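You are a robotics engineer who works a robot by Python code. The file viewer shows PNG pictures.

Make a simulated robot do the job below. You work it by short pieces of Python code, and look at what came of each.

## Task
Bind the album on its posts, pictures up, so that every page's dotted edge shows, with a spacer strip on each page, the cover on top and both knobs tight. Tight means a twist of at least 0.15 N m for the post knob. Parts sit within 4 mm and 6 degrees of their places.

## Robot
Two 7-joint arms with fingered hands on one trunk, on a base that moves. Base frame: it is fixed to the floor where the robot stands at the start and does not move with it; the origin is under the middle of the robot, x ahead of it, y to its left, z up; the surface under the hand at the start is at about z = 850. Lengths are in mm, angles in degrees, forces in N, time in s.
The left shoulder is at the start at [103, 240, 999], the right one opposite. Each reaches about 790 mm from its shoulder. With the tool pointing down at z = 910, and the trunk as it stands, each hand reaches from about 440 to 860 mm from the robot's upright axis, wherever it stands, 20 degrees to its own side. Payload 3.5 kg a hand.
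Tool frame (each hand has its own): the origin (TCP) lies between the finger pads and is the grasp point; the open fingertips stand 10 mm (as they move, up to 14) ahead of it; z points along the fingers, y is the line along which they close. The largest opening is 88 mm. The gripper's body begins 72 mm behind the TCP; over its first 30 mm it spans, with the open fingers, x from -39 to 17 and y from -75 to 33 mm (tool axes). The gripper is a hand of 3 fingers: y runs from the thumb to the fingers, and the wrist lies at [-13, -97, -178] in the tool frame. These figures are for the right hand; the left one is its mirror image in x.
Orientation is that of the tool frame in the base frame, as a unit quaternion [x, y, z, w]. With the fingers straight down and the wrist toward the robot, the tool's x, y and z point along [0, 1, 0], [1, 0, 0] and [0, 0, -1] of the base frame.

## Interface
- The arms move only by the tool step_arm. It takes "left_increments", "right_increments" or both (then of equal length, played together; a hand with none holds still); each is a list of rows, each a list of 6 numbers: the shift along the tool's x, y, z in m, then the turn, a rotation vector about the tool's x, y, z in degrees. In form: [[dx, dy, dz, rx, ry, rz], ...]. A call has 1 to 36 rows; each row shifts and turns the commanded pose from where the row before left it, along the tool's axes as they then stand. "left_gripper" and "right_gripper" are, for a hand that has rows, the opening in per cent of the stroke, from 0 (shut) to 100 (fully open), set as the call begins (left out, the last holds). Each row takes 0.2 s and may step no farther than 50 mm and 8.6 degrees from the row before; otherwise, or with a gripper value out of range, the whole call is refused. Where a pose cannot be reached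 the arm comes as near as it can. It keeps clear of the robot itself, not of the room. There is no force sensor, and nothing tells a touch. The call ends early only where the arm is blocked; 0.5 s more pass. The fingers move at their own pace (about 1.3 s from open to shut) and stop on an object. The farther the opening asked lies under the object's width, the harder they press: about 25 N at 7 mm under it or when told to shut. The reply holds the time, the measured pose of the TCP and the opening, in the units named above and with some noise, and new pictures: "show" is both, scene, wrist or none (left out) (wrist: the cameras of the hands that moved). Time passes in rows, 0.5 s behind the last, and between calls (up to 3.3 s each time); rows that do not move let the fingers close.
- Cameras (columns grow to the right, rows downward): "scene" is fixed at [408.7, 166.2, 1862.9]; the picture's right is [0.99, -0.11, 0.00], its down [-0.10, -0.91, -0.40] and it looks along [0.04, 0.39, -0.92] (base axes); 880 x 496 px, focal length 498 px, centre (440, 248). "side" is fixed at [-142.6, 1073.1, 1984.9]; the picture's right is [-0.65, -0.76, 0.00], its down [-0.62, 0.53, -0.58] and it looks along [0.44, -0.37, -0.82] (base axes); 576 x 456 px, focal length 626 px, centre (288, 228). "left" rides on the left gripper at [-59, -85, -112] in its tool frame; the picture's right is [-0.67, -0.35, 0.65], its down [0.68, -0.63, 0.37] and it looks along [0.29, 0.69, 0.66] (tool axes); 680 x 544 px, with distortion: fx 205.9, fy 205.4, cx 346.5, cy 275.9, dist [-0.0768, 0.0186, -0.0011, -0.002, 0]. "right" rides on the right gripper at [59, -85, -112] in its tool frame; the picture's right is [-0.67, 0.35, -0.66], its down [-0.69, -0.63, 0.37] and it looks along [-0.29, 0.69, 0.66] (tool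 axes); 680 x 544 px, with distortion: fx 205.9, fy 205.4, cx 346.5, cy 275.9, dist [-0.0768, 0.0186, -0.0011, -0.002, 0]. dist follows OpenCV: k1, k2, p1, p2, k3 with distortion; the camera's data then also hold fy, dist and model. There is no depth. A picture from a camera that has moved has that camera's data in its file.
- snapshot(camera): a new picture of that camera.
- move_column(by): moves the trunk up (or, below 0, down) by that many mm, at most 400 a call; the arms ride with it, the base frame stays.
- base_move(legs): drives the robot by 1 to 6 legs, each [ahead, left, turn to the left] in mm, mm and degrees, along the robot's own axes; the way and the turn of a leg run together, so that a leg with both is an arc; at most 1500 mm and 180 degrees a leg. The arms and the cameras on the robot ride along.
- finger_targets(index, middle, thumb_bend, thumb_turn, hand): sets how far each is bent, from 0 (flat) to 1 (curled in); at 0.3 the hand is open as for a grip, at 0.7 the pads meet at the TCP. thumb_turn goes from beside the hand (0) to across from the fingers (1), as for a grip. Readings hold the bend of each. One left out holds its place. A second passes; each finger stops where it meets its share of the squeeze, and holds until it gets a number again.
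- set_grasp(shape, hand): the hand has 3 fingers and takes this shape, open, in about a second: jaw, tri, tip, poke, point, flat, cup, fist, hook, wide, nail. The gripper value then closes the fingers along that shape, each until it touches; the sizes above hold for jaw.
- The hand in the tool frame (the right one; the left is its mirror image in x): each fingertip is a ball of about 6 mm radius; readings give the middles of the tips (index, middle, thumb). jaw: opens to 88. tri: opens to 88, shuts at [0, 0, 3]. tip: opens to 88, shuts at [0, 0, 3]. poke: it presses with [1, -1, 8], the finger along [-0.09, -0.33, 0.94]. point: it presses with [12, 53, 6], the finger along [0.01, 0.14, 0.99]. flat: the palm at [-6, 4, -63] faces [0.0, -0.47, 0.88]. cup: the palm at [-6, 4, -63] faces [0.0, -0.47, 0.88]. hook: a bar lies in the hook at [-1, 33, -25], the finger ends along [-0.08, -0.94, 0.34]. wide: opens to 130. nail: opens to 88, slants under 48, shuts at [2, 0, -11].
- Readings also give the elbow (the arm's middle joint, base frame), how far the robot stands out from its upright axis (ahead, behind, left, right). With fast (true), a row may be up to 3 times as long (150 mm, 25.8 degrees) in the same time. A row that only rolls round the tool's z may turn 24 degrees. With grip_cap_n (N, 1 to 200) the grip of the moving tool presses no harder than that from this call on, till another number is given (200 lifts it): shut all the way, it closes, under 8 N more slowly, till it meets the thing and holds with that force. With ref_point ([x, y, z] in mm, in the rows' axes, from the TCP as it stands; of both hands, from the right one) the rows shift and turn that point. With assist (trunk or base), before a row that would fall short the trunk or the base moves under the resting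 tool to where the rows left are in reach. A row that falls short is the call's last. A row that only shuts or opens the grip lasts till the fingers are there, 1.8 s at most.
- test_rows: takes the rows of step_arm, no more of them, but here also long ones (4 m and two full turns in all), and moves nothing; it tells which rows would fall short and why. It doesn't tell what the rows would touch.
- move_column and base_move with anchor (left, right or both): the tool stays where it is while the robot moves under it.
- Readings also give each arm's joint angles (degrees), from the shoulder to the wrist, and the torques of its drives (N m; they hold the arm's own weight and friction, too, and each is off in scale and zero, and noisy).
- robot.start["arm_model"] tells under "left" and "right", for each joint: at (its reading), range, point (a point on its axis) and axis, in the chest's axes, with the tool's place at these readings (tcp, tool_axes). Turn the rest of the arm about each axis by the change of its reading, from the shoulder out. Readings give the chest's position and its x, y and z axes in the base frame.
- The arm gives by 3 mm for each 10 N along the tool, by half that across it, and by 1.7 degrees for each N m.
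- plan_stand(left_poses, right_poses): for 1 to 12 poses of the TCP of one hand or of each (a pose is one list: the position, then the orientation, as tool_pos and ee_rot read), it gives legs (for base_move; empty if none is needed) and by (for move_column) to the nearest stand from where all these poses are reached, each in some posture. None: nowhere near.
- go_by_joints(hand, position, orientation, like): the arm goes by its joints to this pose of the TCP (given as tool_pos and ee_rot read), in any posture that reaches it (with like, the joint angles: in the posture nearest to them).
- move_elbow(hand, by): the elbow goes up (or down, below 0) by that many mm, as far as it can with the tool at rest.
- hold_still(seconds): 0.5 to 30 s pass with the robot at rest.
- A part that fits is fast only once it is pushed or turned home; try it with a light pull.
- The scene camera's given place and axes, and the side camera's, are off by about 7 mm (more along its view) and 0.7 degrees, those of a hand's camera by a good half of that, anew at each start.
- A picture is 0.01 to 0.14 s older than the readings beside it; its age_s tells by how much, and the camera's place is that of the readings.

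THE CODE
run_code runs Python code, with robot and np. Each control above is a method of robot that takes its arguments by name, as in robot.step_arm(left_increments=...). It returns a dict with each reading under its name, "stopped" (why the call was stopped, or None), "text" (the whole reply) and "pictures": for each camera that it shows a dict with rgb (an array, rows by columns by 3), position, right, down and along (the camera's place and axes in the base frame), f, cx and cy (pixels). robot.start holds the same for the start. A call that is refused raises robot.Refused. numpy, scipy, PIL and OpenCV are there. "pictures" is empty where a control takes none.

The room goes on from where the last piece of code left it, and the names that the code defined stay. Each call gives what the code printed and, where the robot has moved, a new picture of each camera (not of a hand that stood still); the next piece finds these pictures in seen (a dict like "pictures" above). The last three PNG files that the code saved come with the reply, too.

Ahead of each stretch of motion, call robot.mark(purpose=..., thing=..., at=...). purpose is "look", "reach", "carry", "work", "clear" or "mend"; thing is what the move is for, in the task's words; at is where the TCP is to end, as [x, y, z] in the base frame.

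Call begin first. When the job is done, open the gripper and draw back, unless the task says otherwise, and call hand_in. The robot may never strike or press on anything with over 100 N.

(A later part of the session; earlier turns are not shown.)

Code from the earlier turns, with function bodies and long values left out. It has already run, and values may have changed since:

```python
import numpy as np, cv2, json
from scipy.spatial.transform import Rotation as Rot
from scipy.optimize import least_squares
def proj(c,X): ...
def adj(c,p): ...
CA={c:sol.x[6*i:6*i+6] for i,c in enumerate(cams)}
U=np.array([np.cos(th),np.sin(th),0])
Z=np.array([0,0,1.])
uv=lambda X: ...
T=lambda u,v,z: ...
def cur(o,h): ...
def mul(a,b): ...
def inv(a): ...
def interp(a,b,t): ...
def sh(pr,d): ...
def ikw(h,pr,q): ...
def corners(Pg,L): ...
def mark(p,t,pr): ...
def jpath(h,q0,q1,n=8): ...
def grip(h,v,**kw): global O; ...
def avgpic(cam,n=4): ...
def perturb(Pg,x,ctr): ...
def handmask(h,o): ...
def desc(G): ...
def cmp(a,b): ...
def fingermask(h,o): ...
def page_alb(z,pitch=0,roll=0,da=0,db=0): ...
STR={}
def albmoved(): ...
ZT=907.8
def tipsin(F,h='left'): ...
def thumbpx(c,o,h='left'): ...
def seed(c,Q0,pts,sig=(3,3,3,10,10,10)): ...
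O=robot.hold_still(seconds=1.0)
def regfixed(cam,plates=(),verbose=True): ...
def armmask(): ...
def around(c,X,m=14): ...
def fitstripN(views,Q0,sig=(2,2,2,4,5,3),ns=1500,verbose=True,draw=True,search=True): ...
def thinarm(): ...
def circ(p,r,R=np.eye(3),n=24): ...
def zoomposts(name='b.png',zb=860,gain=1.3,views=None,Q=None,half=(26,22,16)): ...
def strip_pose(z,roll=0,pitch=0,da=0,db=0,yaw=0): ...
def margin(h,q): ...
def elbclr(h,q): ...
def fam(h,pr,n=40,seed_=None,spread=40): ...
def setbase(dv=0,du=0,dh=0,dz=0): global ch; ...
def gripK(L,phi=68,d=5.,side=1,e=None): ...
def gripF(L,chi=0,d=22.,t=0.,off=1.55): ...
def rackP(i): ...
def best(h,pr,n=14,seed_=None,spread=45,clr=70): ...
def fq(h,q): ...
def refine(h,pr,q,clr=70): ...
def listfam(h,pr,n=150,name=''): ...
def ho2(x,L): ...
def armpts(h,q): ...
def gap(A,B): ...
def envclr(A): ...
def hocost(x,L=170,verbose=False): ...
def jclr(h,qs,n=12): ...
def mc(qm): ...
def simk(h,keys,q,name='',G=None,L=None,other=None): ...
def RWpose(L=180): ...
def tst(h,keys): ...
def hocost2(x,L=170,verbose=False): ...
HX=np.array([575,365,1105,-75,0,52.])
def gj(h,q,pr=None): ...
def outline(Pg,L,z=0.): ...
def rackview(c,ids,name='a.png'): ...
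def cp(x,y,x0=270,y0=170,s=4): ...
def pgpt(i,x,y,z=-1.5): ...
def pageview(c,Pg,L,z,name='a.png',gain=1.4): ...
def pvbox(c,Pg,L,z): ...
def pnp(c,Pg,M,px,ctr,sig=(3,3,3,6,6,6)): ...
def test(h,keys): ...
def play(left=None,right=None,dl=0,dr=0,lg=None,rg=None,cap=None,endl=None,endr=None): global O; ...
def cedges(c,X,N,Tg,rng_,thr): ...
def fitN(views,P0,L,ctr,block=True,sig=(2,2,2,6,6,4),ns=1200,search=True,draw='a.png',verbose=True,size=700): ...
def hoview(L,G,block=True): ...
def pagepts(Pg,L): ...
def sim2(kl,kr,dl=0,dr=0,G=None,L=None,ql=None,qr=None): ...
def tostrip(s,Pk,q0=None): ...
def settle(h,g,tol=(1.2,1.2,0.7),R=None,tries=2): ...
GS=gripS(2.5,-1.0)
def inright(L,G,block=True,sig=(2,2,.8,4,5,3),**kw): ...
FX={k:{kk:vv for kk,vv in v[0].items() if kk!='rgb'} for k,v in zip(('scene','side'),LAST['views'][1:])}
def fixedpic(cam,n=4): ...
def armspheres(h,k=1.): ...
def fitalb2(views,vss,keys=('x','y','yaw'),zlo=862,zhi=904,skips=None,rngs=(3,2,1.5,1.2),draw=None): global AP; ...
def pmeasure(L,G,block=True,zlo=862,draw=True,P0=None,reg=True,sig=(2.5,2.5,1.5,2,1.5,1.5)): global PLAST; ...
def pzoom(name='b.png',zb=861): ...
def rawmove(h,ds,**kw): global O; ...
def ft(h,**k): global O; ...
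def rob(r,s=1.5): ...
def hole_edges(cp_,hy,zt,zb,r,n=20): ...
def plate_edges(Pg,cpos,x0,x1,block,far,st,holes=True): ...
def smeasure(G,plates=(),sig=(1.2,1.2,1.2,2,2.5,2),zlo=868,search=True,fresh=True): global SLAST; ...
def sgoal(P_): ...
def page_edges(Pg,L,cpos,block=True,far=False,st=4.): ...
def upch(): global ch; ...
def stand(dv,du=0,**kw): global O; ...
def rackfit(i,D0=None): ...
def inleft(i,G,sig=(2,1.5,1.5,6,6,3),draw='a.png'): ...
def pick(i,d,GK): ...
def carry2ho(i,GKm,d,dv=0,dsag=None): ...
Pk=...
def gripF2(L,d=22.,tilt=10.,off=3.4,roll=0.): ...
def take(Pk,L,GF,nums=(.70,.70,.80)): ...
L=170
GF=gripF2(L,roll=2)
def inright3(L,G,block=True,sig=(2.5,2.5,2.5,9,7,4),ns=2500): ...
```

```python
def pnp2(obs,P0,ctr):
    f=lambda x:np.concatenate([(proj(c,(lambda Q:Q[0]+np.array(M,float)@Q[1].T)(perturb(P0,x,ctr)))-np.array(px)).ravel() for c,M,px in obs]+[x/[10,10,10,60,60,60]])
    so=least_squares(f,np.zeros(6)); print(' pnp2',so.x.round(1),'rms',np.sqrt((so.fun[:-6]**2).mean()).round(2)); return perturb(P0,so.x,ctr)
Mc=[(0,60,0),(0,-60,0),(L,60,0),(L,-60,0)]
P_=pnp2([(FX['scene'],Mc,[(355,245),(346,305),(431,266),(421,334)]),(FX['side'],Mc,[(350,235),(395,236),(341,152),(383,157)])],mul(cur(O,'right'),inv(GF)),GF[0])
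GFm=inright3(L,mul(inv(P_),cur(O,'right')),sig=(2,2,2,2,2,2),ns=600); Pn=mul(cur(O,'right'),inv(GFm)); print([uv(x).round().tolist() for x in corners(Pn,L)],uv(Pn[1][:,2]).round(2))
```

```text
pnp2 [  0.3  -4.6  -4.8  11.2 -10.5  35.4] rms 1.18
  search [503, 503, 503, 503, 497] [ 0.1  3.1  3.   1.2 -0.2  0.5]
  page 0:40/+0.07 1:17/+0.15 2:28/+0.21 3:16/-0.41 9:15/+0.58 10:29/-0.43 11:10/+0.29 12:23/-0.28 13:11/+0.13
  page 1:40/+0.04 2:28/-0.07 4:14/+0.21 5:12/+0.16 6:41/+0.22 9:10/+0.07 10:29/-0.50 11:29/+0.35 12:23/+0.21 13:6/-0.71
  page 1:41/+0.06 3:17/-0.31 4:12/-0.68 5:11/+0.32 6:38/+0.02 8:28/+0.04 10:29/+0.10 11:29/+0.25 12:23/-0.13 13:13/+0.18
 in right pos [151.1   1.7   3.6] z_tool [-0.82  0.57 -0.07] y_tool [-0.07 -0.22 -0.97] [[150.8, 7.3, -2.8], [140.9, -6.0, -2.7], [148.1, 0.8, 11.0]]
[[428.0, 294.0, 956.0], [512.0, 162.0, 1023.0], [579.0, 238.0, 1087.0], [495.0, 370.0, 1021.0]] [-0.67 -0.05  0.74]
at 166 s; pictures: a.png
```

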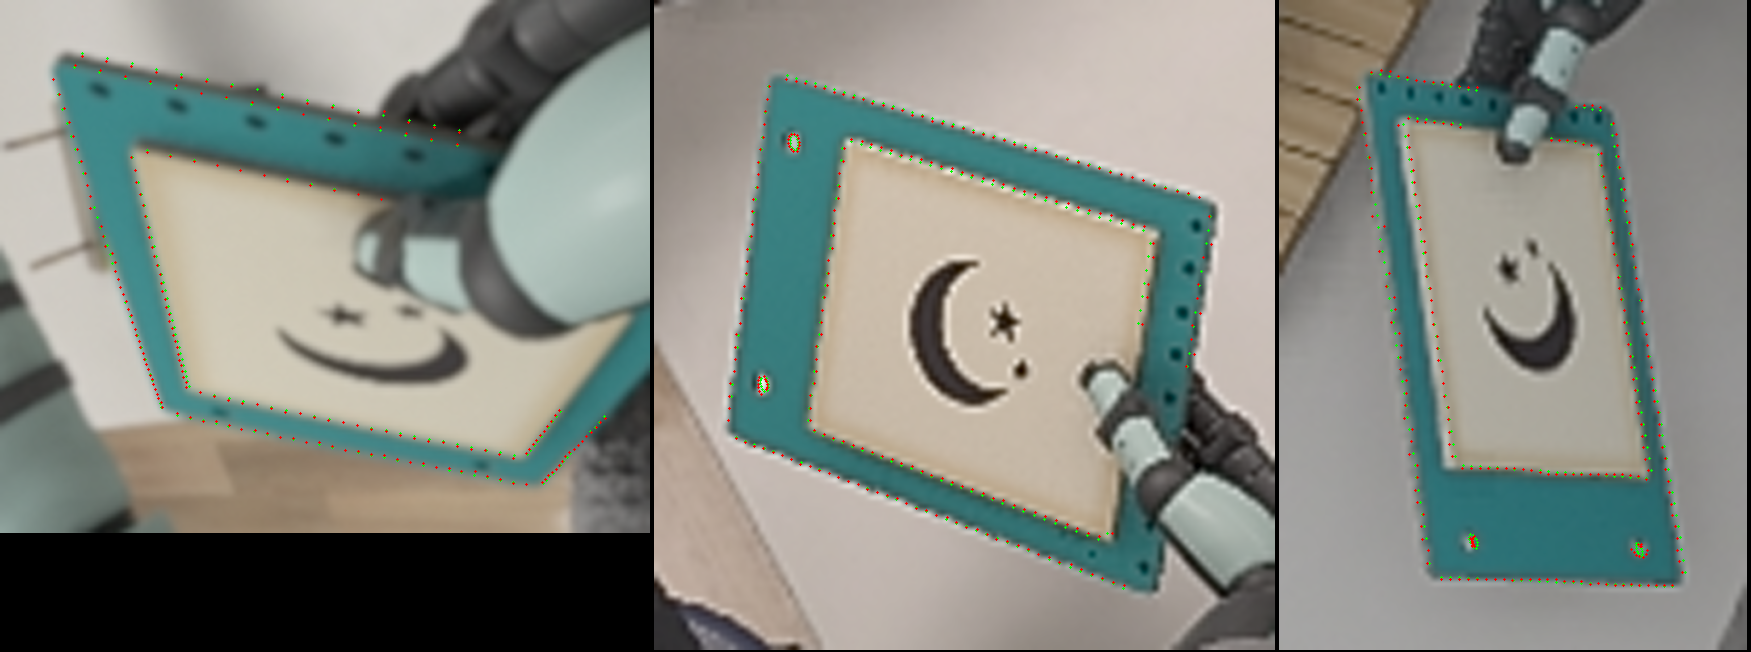

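```python
GKs=gripK(L,78,4,-1)
for x in ([575,365,1105,-75,0,52],[590,350,1090,-60,0,45],[600,340,1080,-55,10,40],[600,340,1080,-50,20,35],[610,330,1070,-45,20,25]):
    H2=ho2(np.array(x,float),L); gl=mul(H2,GKs); ql,e1=ikw('left',gl,[90,60,-35,78,-55,120,70.]); q=np.array(O['right_joint angles']); a=cur(O,'right')
    for t in np.linspace(0,1,6): q,e2=ikw('right',interp(a,mul(H2,GFm),t),q)
    q3=q.copy()
    for t in np.linspace(0,1,6): q3,e3=ikw('right',interp(mul(H2,GFm),mul(H2,GF),t),q3)
    print(x,fq('left',ql),round(e1),fq('right',q),round(e2),fq('right',q3),round(e3),np.degrees(Rot.from_matrix(a[1].T@mul(H2,GFm)[1]).magnitude()).round())
```

```text
[575, 365, 1105, -75, 0, 52] [92, 63, -31, 75, -49, 130, 69] m34 0 [111, 56, -59, 120, -98, 34, -9] m24 0 [118, 51, -59, 104, -78, 59, -75] m40 0 29.0
[590, 350, 1090, -60, 0, 45] [88, 70, -29, 82, -49, 115, 78] m49 0 [98, 47, -50, 104, -69, 44, -64] m40 0 [110, 43, -53, 89, -73, 70, -109] m55 0 25.0
[600, 340, 1080, -55, 10, 40] [82, 78, -23, 92, -46, 98, 81] m52 0 [100, 40, -48, 87, -63, 62, -96] m57 0 [114, 36, -54, 73, -73, 83, -135] m37 0 24.0
[600, 340, 1080, -50, 20, 35] [71, 88, -13, 104, -41, 81, 83] m40 0 [107, 33, -50, 72, -62, 79, -119] m53 0 [120, 29, -57, 59, -74, 94, -157] m15 0 31.0
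[610, 330, 1070, -45, 20, 25] [80, 89, -19, 107, -50, 79, 90] m37 0 [104, 29, -48, 64, -60, 83, -136] m36 0 [116, 28, -53, 57, -73, 93, -169] m3 0 41.0
at 166 s; pictures: none, as the robot has not moved
```

```python
H2=ho2(np.array([585,352,1092,-67,0,49.]),L); gl=mul(H2,GKs); off=sh(gl,30*H2[1][:,1]); q1,e=ikw('left',off,[90,60,-35,70,-55,130,70.]); a=cur(O,'left'); hi=sh(a,50*Z-15*U); q0,_=ikw('left',hi,O['left_joint angles'])
kl=[hi]+[sh(k,max(0,965-k[0][2])*Z) for k in jpath('left',q0,q1,5)]+[(off,25,6)]; kr=[(mul(H2,GFm),14,3.5)]
sim2(kl,kr,0,5,GFm,L); mark('mend','page (third longest)',gl)
if test('left',kl):
    play(left=kl,right=kr,dr=5,lg=28,cap=200); print(O['right_fingertips'])
    Pk=fitN([(adj(avgpic('left',3),CA['left']),handmask('left',O)+fingermask('right',O),1.)],mul(cur(O,'right'),inv(GFm)),L,GFm[0],True,sig=(3,3,3,5,4,3),size=800); print(cmp(H2,Pk))
```

```text
gap [121, 122, 123, 125, 125, 126, 124, 118, 113, 111, 90, 68, 49, 34, 20, 14]
err 0 margins 33 21 J4min 52 [93, 62, -27, 69, -58, 131, 71] m33 [103, 52, -54, 112, -79, 37, -42] m32
left every row is in reach
t=169.7 left rows 14/15 err [-1.5 -0.8 -1.3] [-0.3  0.3 -0.2] open 25.4 q [92, 62, -25, 71, -57, 128, 74]
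t=169.7 right rows 10/15 err [ 0.8  1.8 -0.1] [-0.1 -0.3 -0.1] open 0.3 q [104, 53, -55, 112, -78, 37, -41]
[[9.2, 9.4, 4.8], [-12.2, 5.2, 2.5], [2.8, -3.3, 0.2]]
  search [28, 27, 27, 27, 26] [-2.4  1.  -1.9  1.1  0.9  2.1]
  page 0:7/-0.04 1:6/-0.01 2:7/+0.06 3:6/-0.02 4:4/+0.08 6:7/+0.02
(array([-3.36, -7.74,  1.29]), array([1.89, 1.67, 3.13]))
at 170 s; pictures: scene, right, left, side, a.png
```

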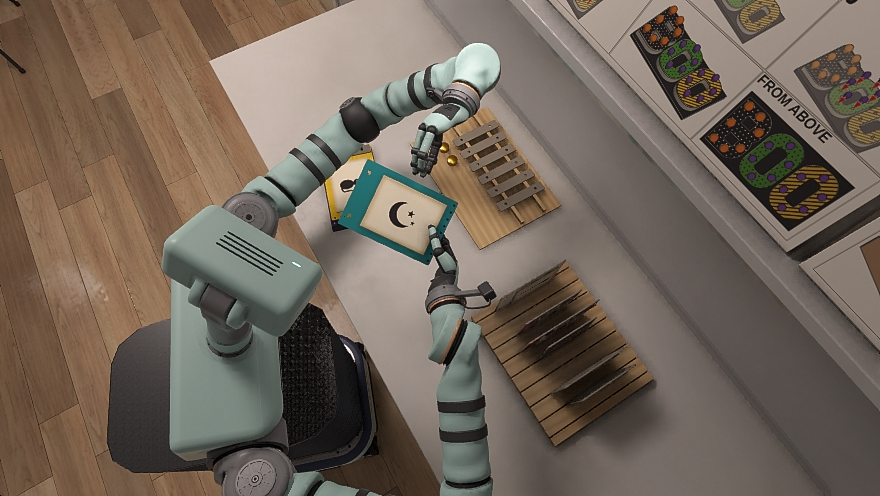

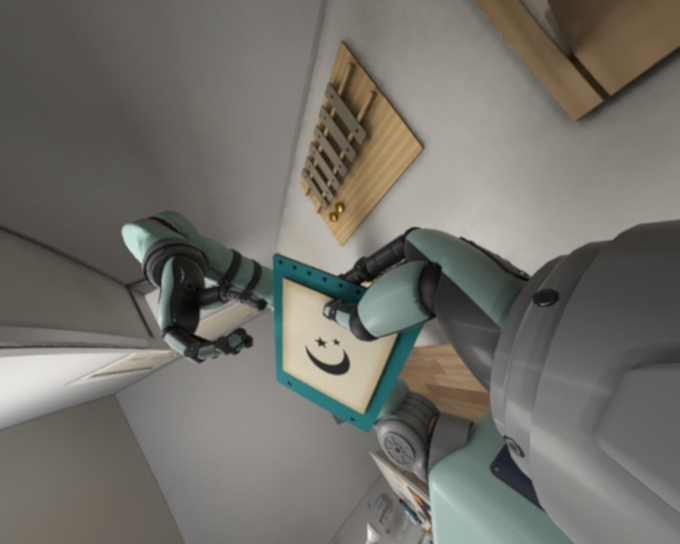

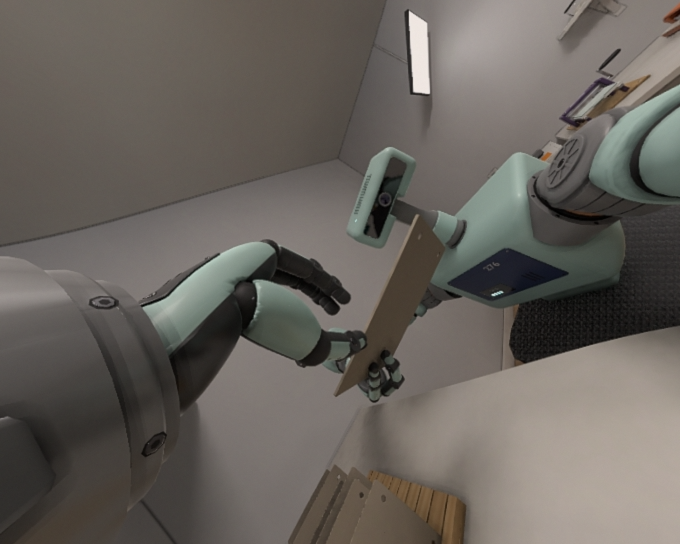

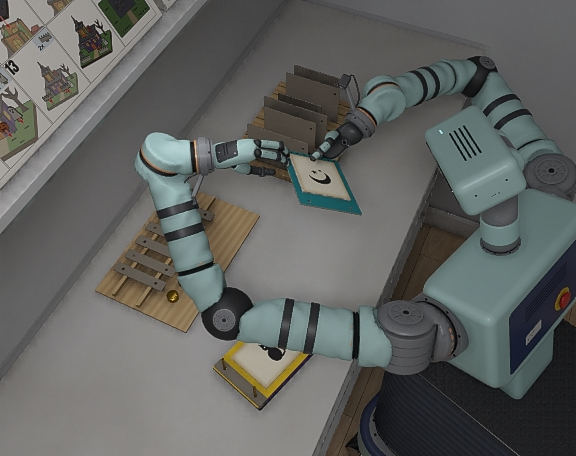

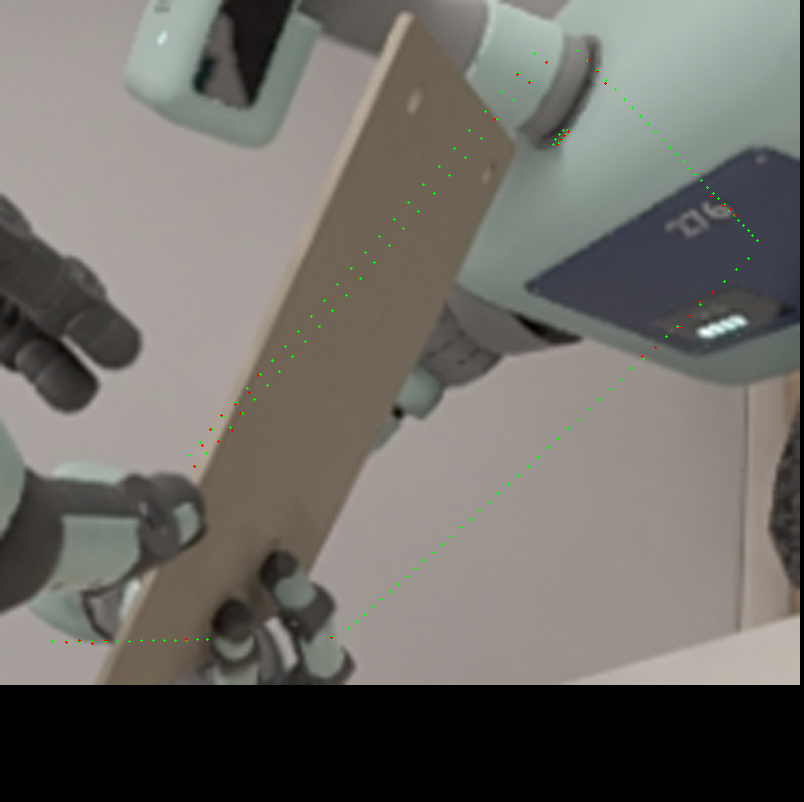

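```python
cL=adj(avgpic('left',3),CA['left'])
P_=pnp2([(FX['scene'],Mc,[(366,160),(338,223),(457,203),(428,263)]),(cL,[(0,60,-1.5),(0,-60,-1.5),(L,60,-1.5),(12,40,-1.5)],[(418,216),(446,248),(337,395),(421,237)])],mul(cur(O,'right'),inv(GFm)),GFm[0])
sF=armspheres('left')+armspheres('right')
def hofit(P0,L,ctr,block=True,sig=(2,2,2,3,3,2),ns=800):
    sF=armspheres('left')+armspheres('right')
    return fitN([(adj(avgpic('left',3),CA['left']),handmask('left',O)+fingermask('right',O),1.),(adj(avgpic('right',3),CA['right']),handmask('right',O)+fingermask('left',O),.3),(fixedpic('scene',3),sF,.5)],P0,L,ctr,block,sig=sig,ns=ns)
Pk=hofit(P_,L,GFm[0]); GFm=mul(inv(Pk),cur(O,'right')); print(desc(GFm),tipsin(Pk,'right'),'\n left',desc(mul(inv(Pk),cur(O,'left'))))
gl=mul(Pk,GKs); print(cmp(cur(O,'left'),gl)); q,e=ikw('left',gl,O['left_joint angles']); print(fq('left',q),e)
```

```text
pnp2 [  5.5   0.8  -1.7 -17.9  19.2   3.8] rms 1.72
  search [460, 460, 460, 460, 460] [ 1.3  2.5  0.9 -1.6 -0.9 -0.4]
  page 0:29/+0.04 1:36/-0.03 2:28/-0.22 3:13/-0.12 6:15/-0.51
  page 0:24/+0.56 1:31/-0.53 2:28/-0.09 3:13/+0.63 9:11/+0.77 10:21/+0.45 11:13/-0.86 12:22/-0.34 13:11/+0.76
  page 0:41/-0.03 1:41/+0.34 2:28/+0.51 3:14/-0.31 4:14/+0.29 5:14/+0.05 10:29/-0.20 11:29/+0.63 12:23/+0.34 13:11/+0.30
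pos [144.5  -1.7   2.9] z_tool [-0.75  0.65 -0.12] y_tool [ 0.24  0.11 -0.96] [[148.9, 9.4, -4.5], [136.4, -8.6, -5.3], [145.3, 0.2, 6.8]] 
 left pos [90.2 82.9 10.3] z_tool [ 0.18 -0.95 -0.26] y_tool [-0.32 -0.31  0.9 ]
(array([-6.07, -0.81, 28.13]), array([-14.83,   3.9 , -21.95]))
[69, 68, -14, 92, -33, 90, 104] m52 0.053019536364282104
at 170 s; pictures: a.png
```

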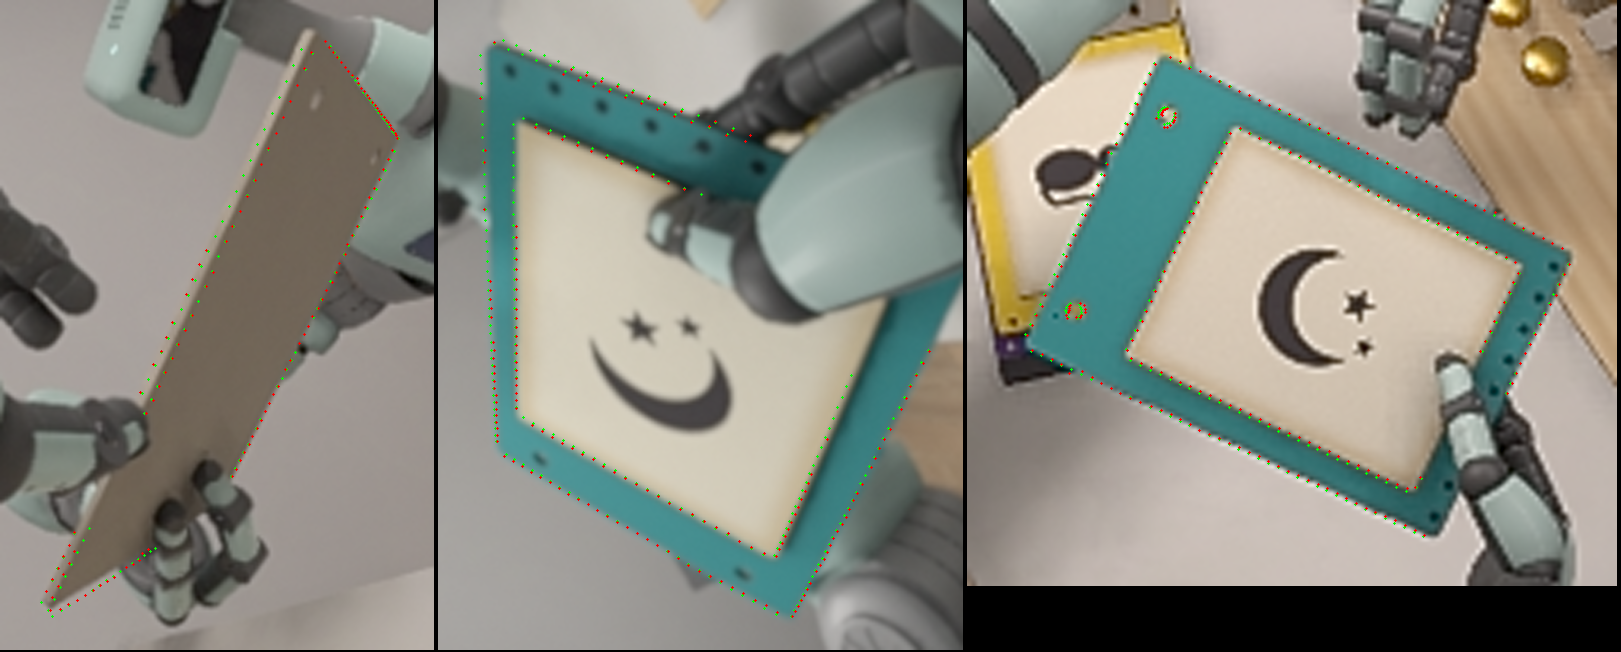

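```python
GKd=gripK(L,85,19,-1); GKd=(GKd[0]+[-5,0,1.55],GKd[1]); gl=mul(Pk,GKd); kl=[(sh(gl,42*Pk[1][:,1]),20,6),(gl,16,5)]
if test('left',kl):
    play(left=kl); print(tipsin(Pk,'left'),O['right_fingertips'])
    Pk2=hofit(Pk,L,GFm[0],sig=(2,2,2,4,4,2)); print(cmp(Pk,Pk2),tipsin(Pk2,'left'))
```

```text
left every row is in reach
t=172.0 left rows 9/9 err [ 0.2 -0.3 -0.1] [ 0.2 -0.1 -0.1] open 25.4 q [71, 67, -18, 94, -30, 92, 105]
[[81.2, 36.7, 19.3], [93.6, 38.6, 19.6], [86.4, 39.8, -17.8]] [[9.2, 9.4, 4.8], [-12.2, 5.2, 2.5], [2.8, -3.3, 0.2]]
  search [410, 410, 410, 409, 409] [-0.3  0.5  1.4 -0.6 -0.9  0.2]
  page 0:11/-0.15 1:33/-0.02 2:28/-0.02 3:15/+0.14 4:8/+0.18 6:13/+0.34
  page 0:16/+0.52 1:29/-0.60 2:22/-0.25 3:3/-0.89 9:12/+0.00 10:4/+0.72 11:3/-0.75 12:22/-0.16 13:3/-0.67
  page 0:32/+0.03 1:41/+0.34 2:17/+0.32 3:12/-0.82 4:11/-0.54 5:7/+0.13 10:21/-0.10 11:29/+0.53 12:17/+0.82 13:11/-0.41
(array([-1.2 , -0.22, -0.91]), array([-0.44, -0.73,  0.2 ])) [[82.8, 36.5, 19.4], [95.2, 38.3, 19.6], [87.5, 39.9, -17.7]]
at 172 s; pictures: scene, left, side, a.png
```

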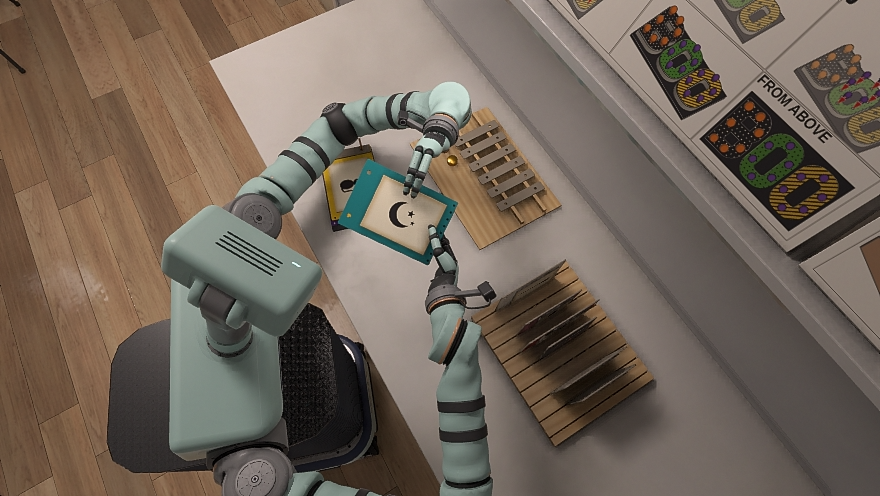

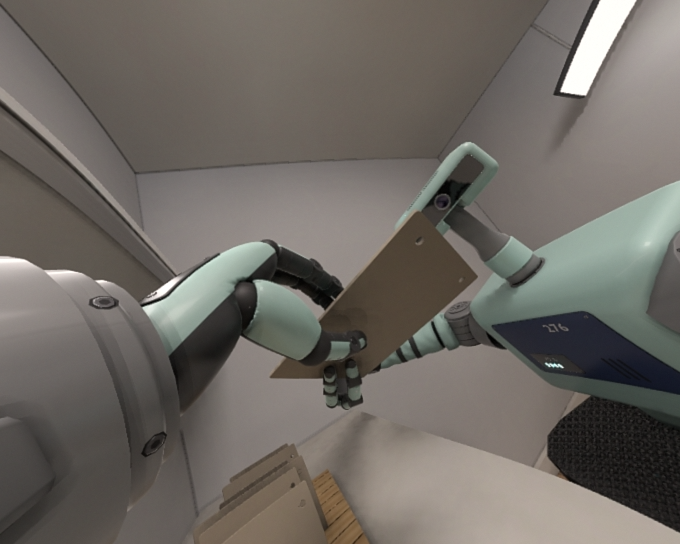

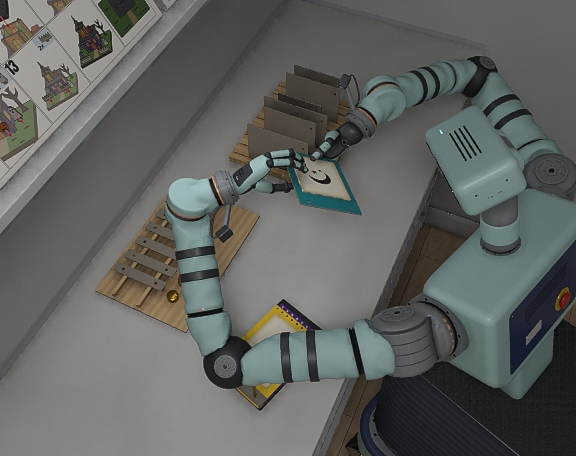

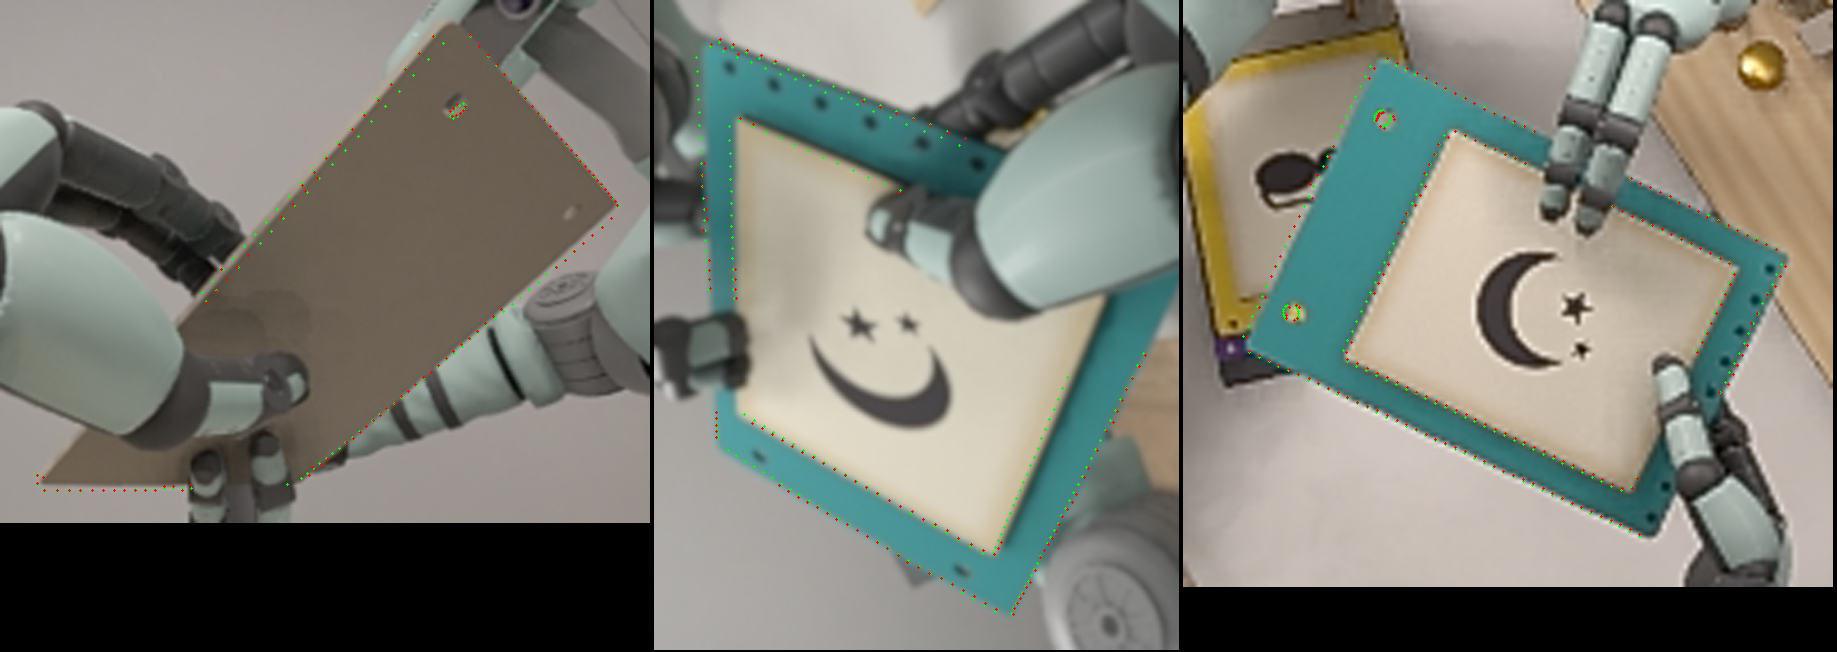

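```python
grip('left',0); grip('right',30)
Pk=hofit(Pk2,L,GKd[0],sig=(2,2,2,6,6,3),ns=1500); GKm=mul(inv(Pk),cur(O,'left')); print(desc(GKm),tipsin(Pk,'right'))
GF=gripF(L); gr=mul(Pk,GF); q=np.array(O['right_joint angles'])
for t in np.linspace(0,1,6): q,e=ikw('right',interp(cur(O,'right'),gr,t),q)
print(fq('right',q),e,cmp(ho2(HX,L),Pk)); test('right',[gr])
```

```text
t=173.9 None [ 610.69  359.6  1124.7 ] open 0.0 [[-4.8, 2.7, 3.6], [9.7, 4.0, 2.7], [-0.6, -9.8, 2.0]] [0.69, 0.71, 0.67, 1.0]
t=174.6 None [ 610.51  292.49 1096.  ] open 6.2 [[9.3, 11.9, 5.4], [-13.0, 8.3, 3.1], [3.1, -7.3, 0.5]] [0.61, 0.68, 0.65, 1.0]
  search [396, 396, 395, 395, 395] [ 0.9 -1.  -3.8  3.6 -4.8  1. ]
  page 0:17/+0.47 1:39/-0.02 2:25/-0.05 3:14/+0.38 4:6/-0.03 6:19/-0.21
  page 0:14/+0.17 1:27/-0.47 2:23/+0.56 3:14/-0.36 9:18/-0.05 10:1/+0.76 11:5/-0.81 12:15/+0.51 13:13/-0.45
  page 0:32/+0.08 1:41/+0.25 2:28/+0.55 4:16/-0.19 5:16/-0.02 9:14/-0.57 10:22/+0.02 11:29/+0.46 12:23/+0.41 13:12/+0.19
pos [86.2 41.9  5.1] z_tool [ 0.06 -1.    0.05] y_tool [0.09 0.05 0.99] [[148.0, 8.5, -7.1], [134.4, -9.7, -6.4], [144.4, -0.2, 11.5]]
[111, 33, -55, 67, -63, 98, -121] m51 0.1394528119136743 (array([ 29.18, -19.27,  26.04]), array([-13.17,  17.69,  13.32]))
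right every row is in reach
at 175 s; pictures: scene, right, left, side, a.png
```

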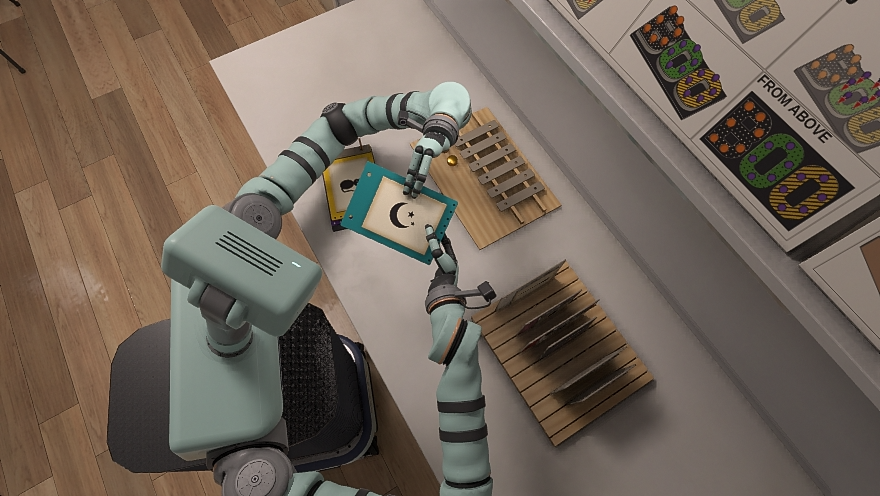

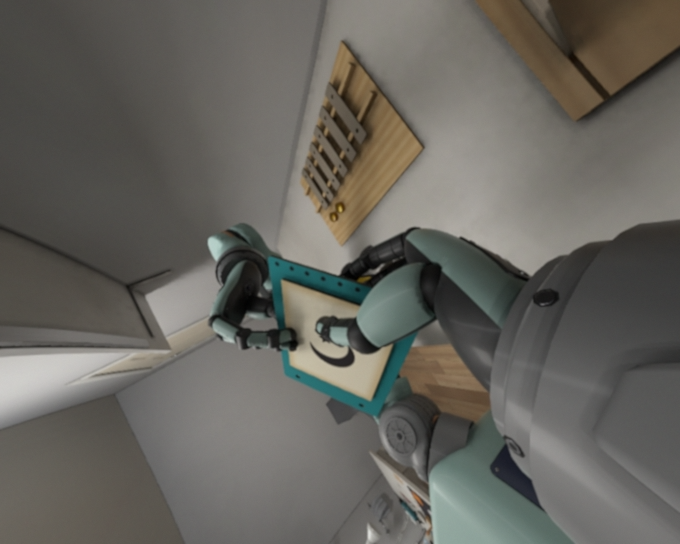

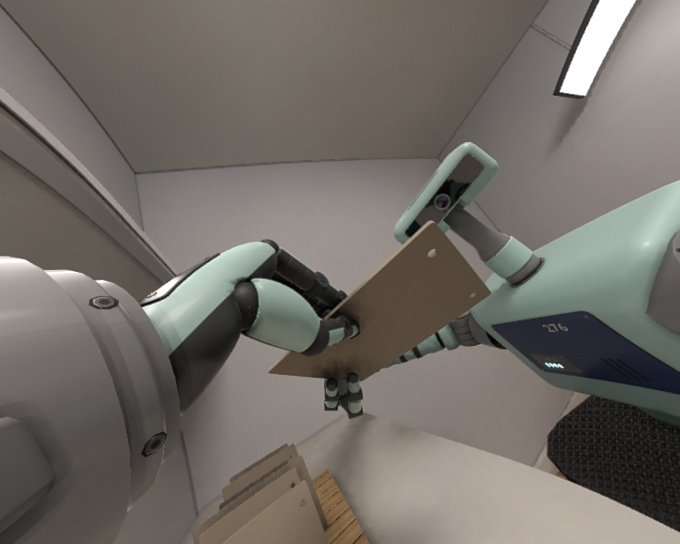

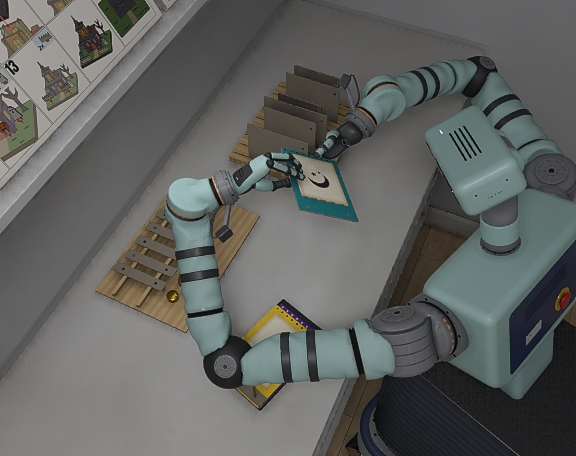

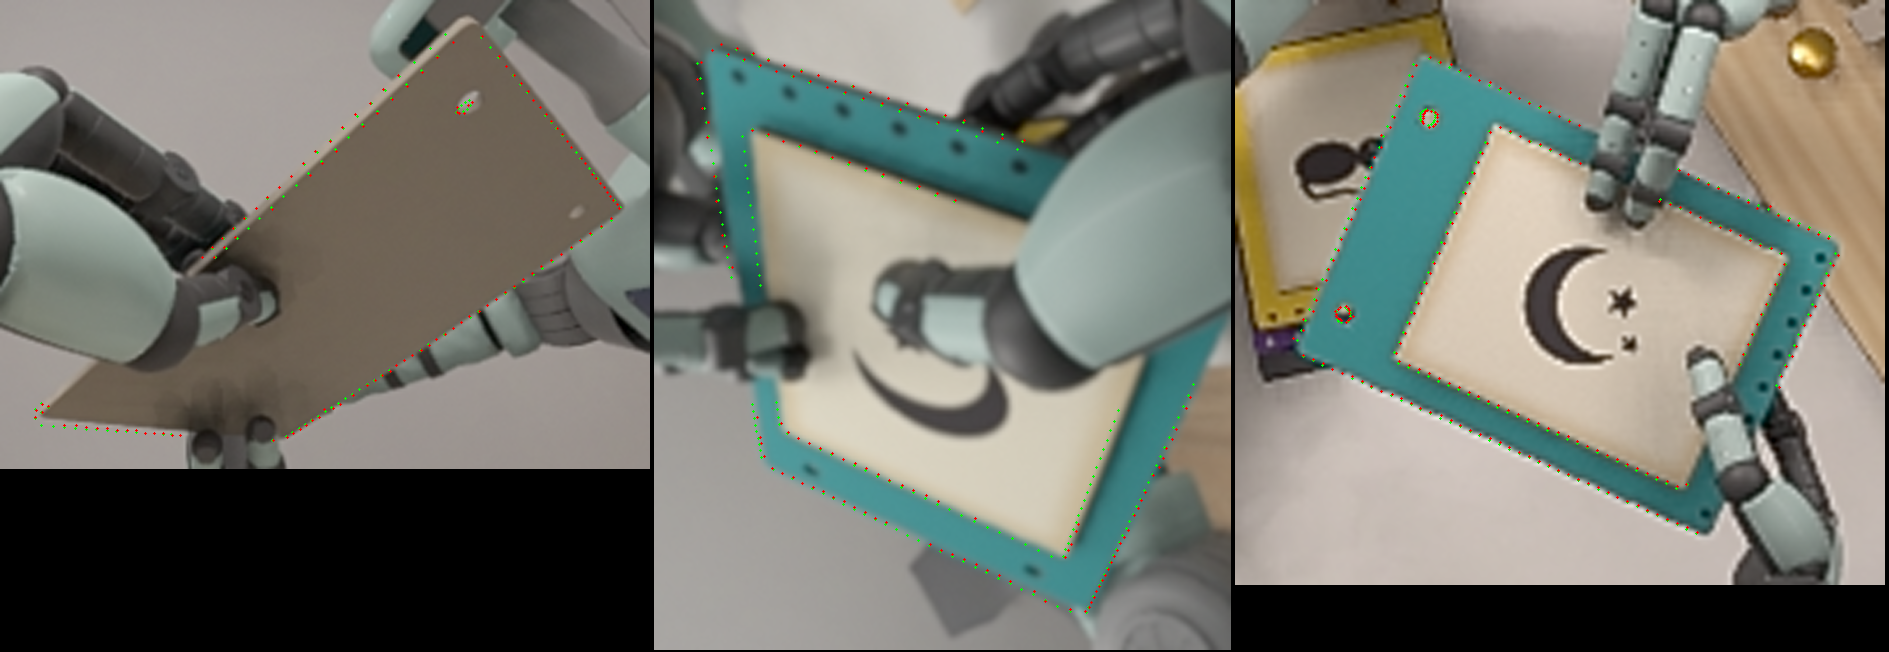

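```python
play(right=[(gr,15,7)]); print(tipsin(Pk,'right'))
cL=adj(avgpic('left',3),CA['left']); Pk3=fitN([(cL,handmask('left',O)+fingermask('right',O),1.)],Pk,L,GKd[0],True,sig=(1.5,1.5,1.5,3,3,1.5),size=700); print(cmp(Pk,Pk3),tipsin(Pk3,'right'))
```

```text
t=177.7 right rows 8/8 err [ 0.6 -2.   0.3] [0.2 0.2 0.1] open 26.0 q [110, 33, -53, 69, -64, 98, -120]
[[146.0, 5.3, -16.3], [146.4, -9.3, -16.6], [148.0, -0.2, 23.2]]
  search [101, 100, 100, 97, 97] [-1.  -1.2  1.7  0.3 -0.  -0.4]
  page 0:22/-0.20 1:41/+0.05 2:28/+0.00 3:16/-0.07 4:10/+0.43 6:20/+0.31
(array([-1.21, -2.24,  2.6 ]), array([0.87, 0.44, 0.01])) [[147.4, 7.2, -17.9], [147.8, -7.4, -18.0], [149.0, 2.4, 21.7]]
at 178 s; pictures: scene, right, side, a.png
```

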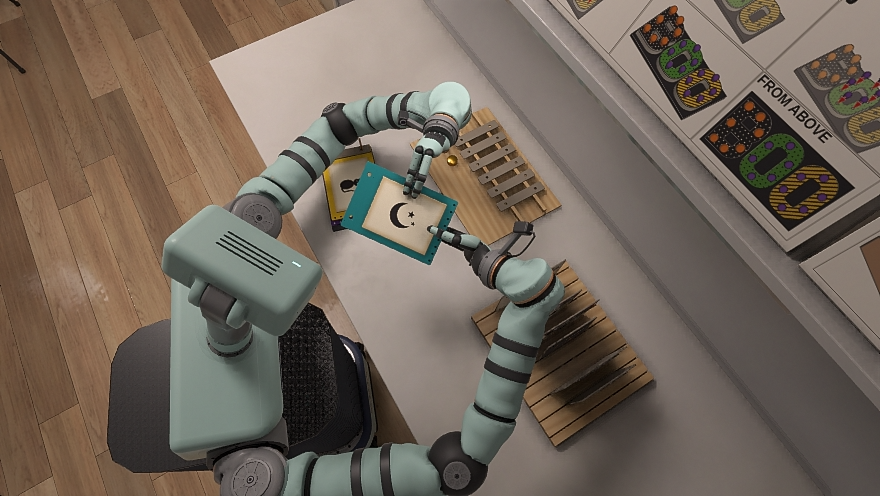

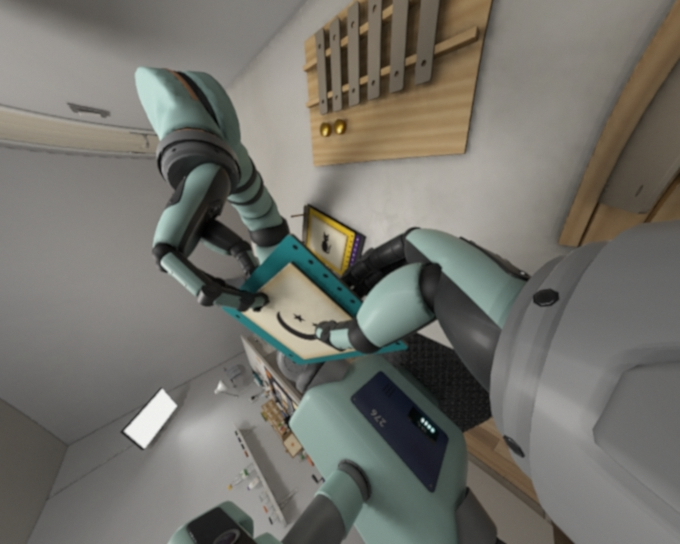

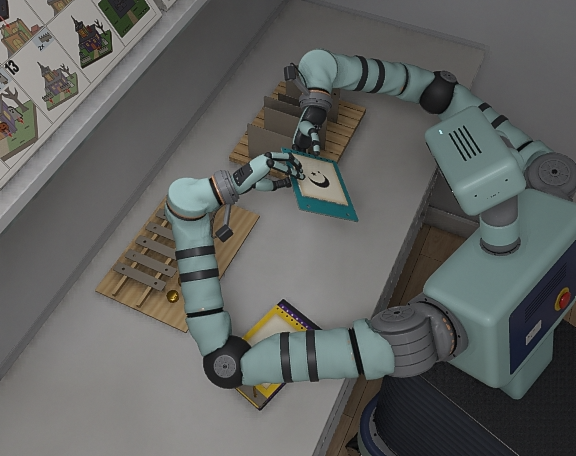

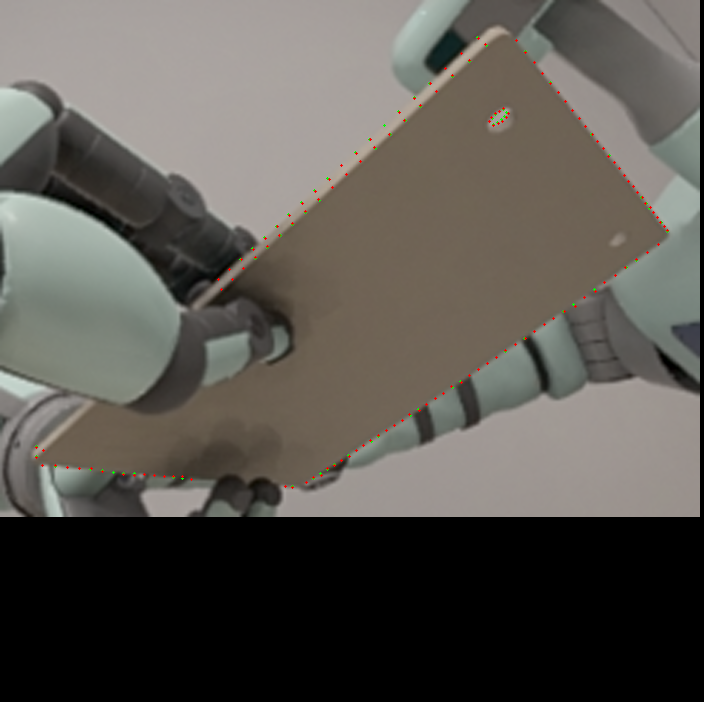

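```python
def tostrip(s,Pk,out=26):
    a=cur(O,'left'); gs=mul(STR[s],GS); off=sh(a,out*Pk[1][:,1]); q0,_=ikw('left',off,O['left_joint angles'])
    hi=sh(gs,75*Z-18*U); q1,e=ikw('left',hi,[92,50,-45,55,-100,100,80.]); ks=jpath('left',q0,q1,5)
    return [(off,20,6)]+[sh(k,max(0,965-k[0][2])*Z) for k in ks]+[hi,(sh(gs,22*Z),25,6)],gs
RC=(T(535,215,1050),interp(mul(ho2(HX,170),gripF(170)),mul(page_alb(ZT+14,5),gripF(170)),.45)[1])
def letgo(s,Pk,L,GF,out=26,dr=1):
    ks,gs=tostrip(s,Pk,out); mark('reach','spacer strip',gs); sim2(ks,[(RC,28,5)],0,dr,GF,L)
    if test('left',ks+[gs]):
        grip('left',32); play(left=ks,right=[(RC,28,5)],dr=dr); print(O['right_fingertips']); return True
grip('right',0); Pk=Pk3
if letgo(7,Pk,L,GF,42,2): GFm=inright3(L,GF,sig=(2,2,1.5,6,5,3),ns=1500)
```

```text
t=179.5 None [ 616.23  289.38 1094.8 ] open 2.6 [[5.1, 4.1, 2.6], [-5.9, 4.3, 2.3], [0.1, -7.8, 1.8]] [0.71, 0.7, 0.67, 1.0]
gap [-13, -8, -4, 14, 31, 49, 74, 102, 131, 131, 132, 133, 131, 129, 127, 126, 125, 125]
err 0 margins 49 23 J4min 51 [98, 59, -59, 51, -93, 93, 93] m49 [99, 68, -49, 121, -72, 61, -62] m23
left every row is in reach
t=181.0 None [ 610.79  359.11 1124.8 ] open 29.9 [[-5.1, 19.8, 3.6], [8.9, 19.4, 2.6], [0.3, -21.2, 2.4]] [0.58, 0.57, 0.56, 1.0]
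t=185.2 left rows 16/16 err [1.9 2.9 1.4] [-0.2  0.  -0. ] open 30.5 q [98, 60, -59, 52, -92, 93, 94]
t=185.2 right rows 9/16 err [-0.1  0.8 -1.1] [ 0.1 -0.3  0. ] open 0.0 q [98, 69, -49, 122, -71, 60, -62]
[[6.3, 4.1, 2.8], [-7.7, 3.5, 2.7], [0.5, -8.1, 1.8]]
  search [545, 545, 544, 544, 544] [-0.9  1.2 -0.1 -3.7  0.4  4.6]
  page 0:41/+0.36 1:41/+0.05 2:8/-0.75 3:11/+0.38 9:1/+0.95 10:28/+0.29 11:24/-0.20 12:5/-0.86 13:9/-0.16
  page 1:41/+0.61 2:28/+0.19 4:16/-0.01 5:16/+0.07 6:41/-0.37 9:18/-0.06 10:29/-0.59 11:29/+0.68 12:23/-0.17 13:15/+0.48
  page 1:41/-0.07 3:20/+0.02 4:16/-0.27 5:14/-0.02 6:41/+0.55 8:28/+0.06 10:29/+0.26 11:29/+0.02 12:23/-0.44 13:16/+0.54
 in right pos [148.4  -1.2   2.3] z_tool [-1.    0.08 -0.01] y_tool [ 0.02  0.07 -1.  ] [[146.2, 5.6, -1.4], [145.2, -8.4, -1.8], [146.5, -1.1, 10.4]]
at 185 s; pictures: scene, right, left, side, a.png
```

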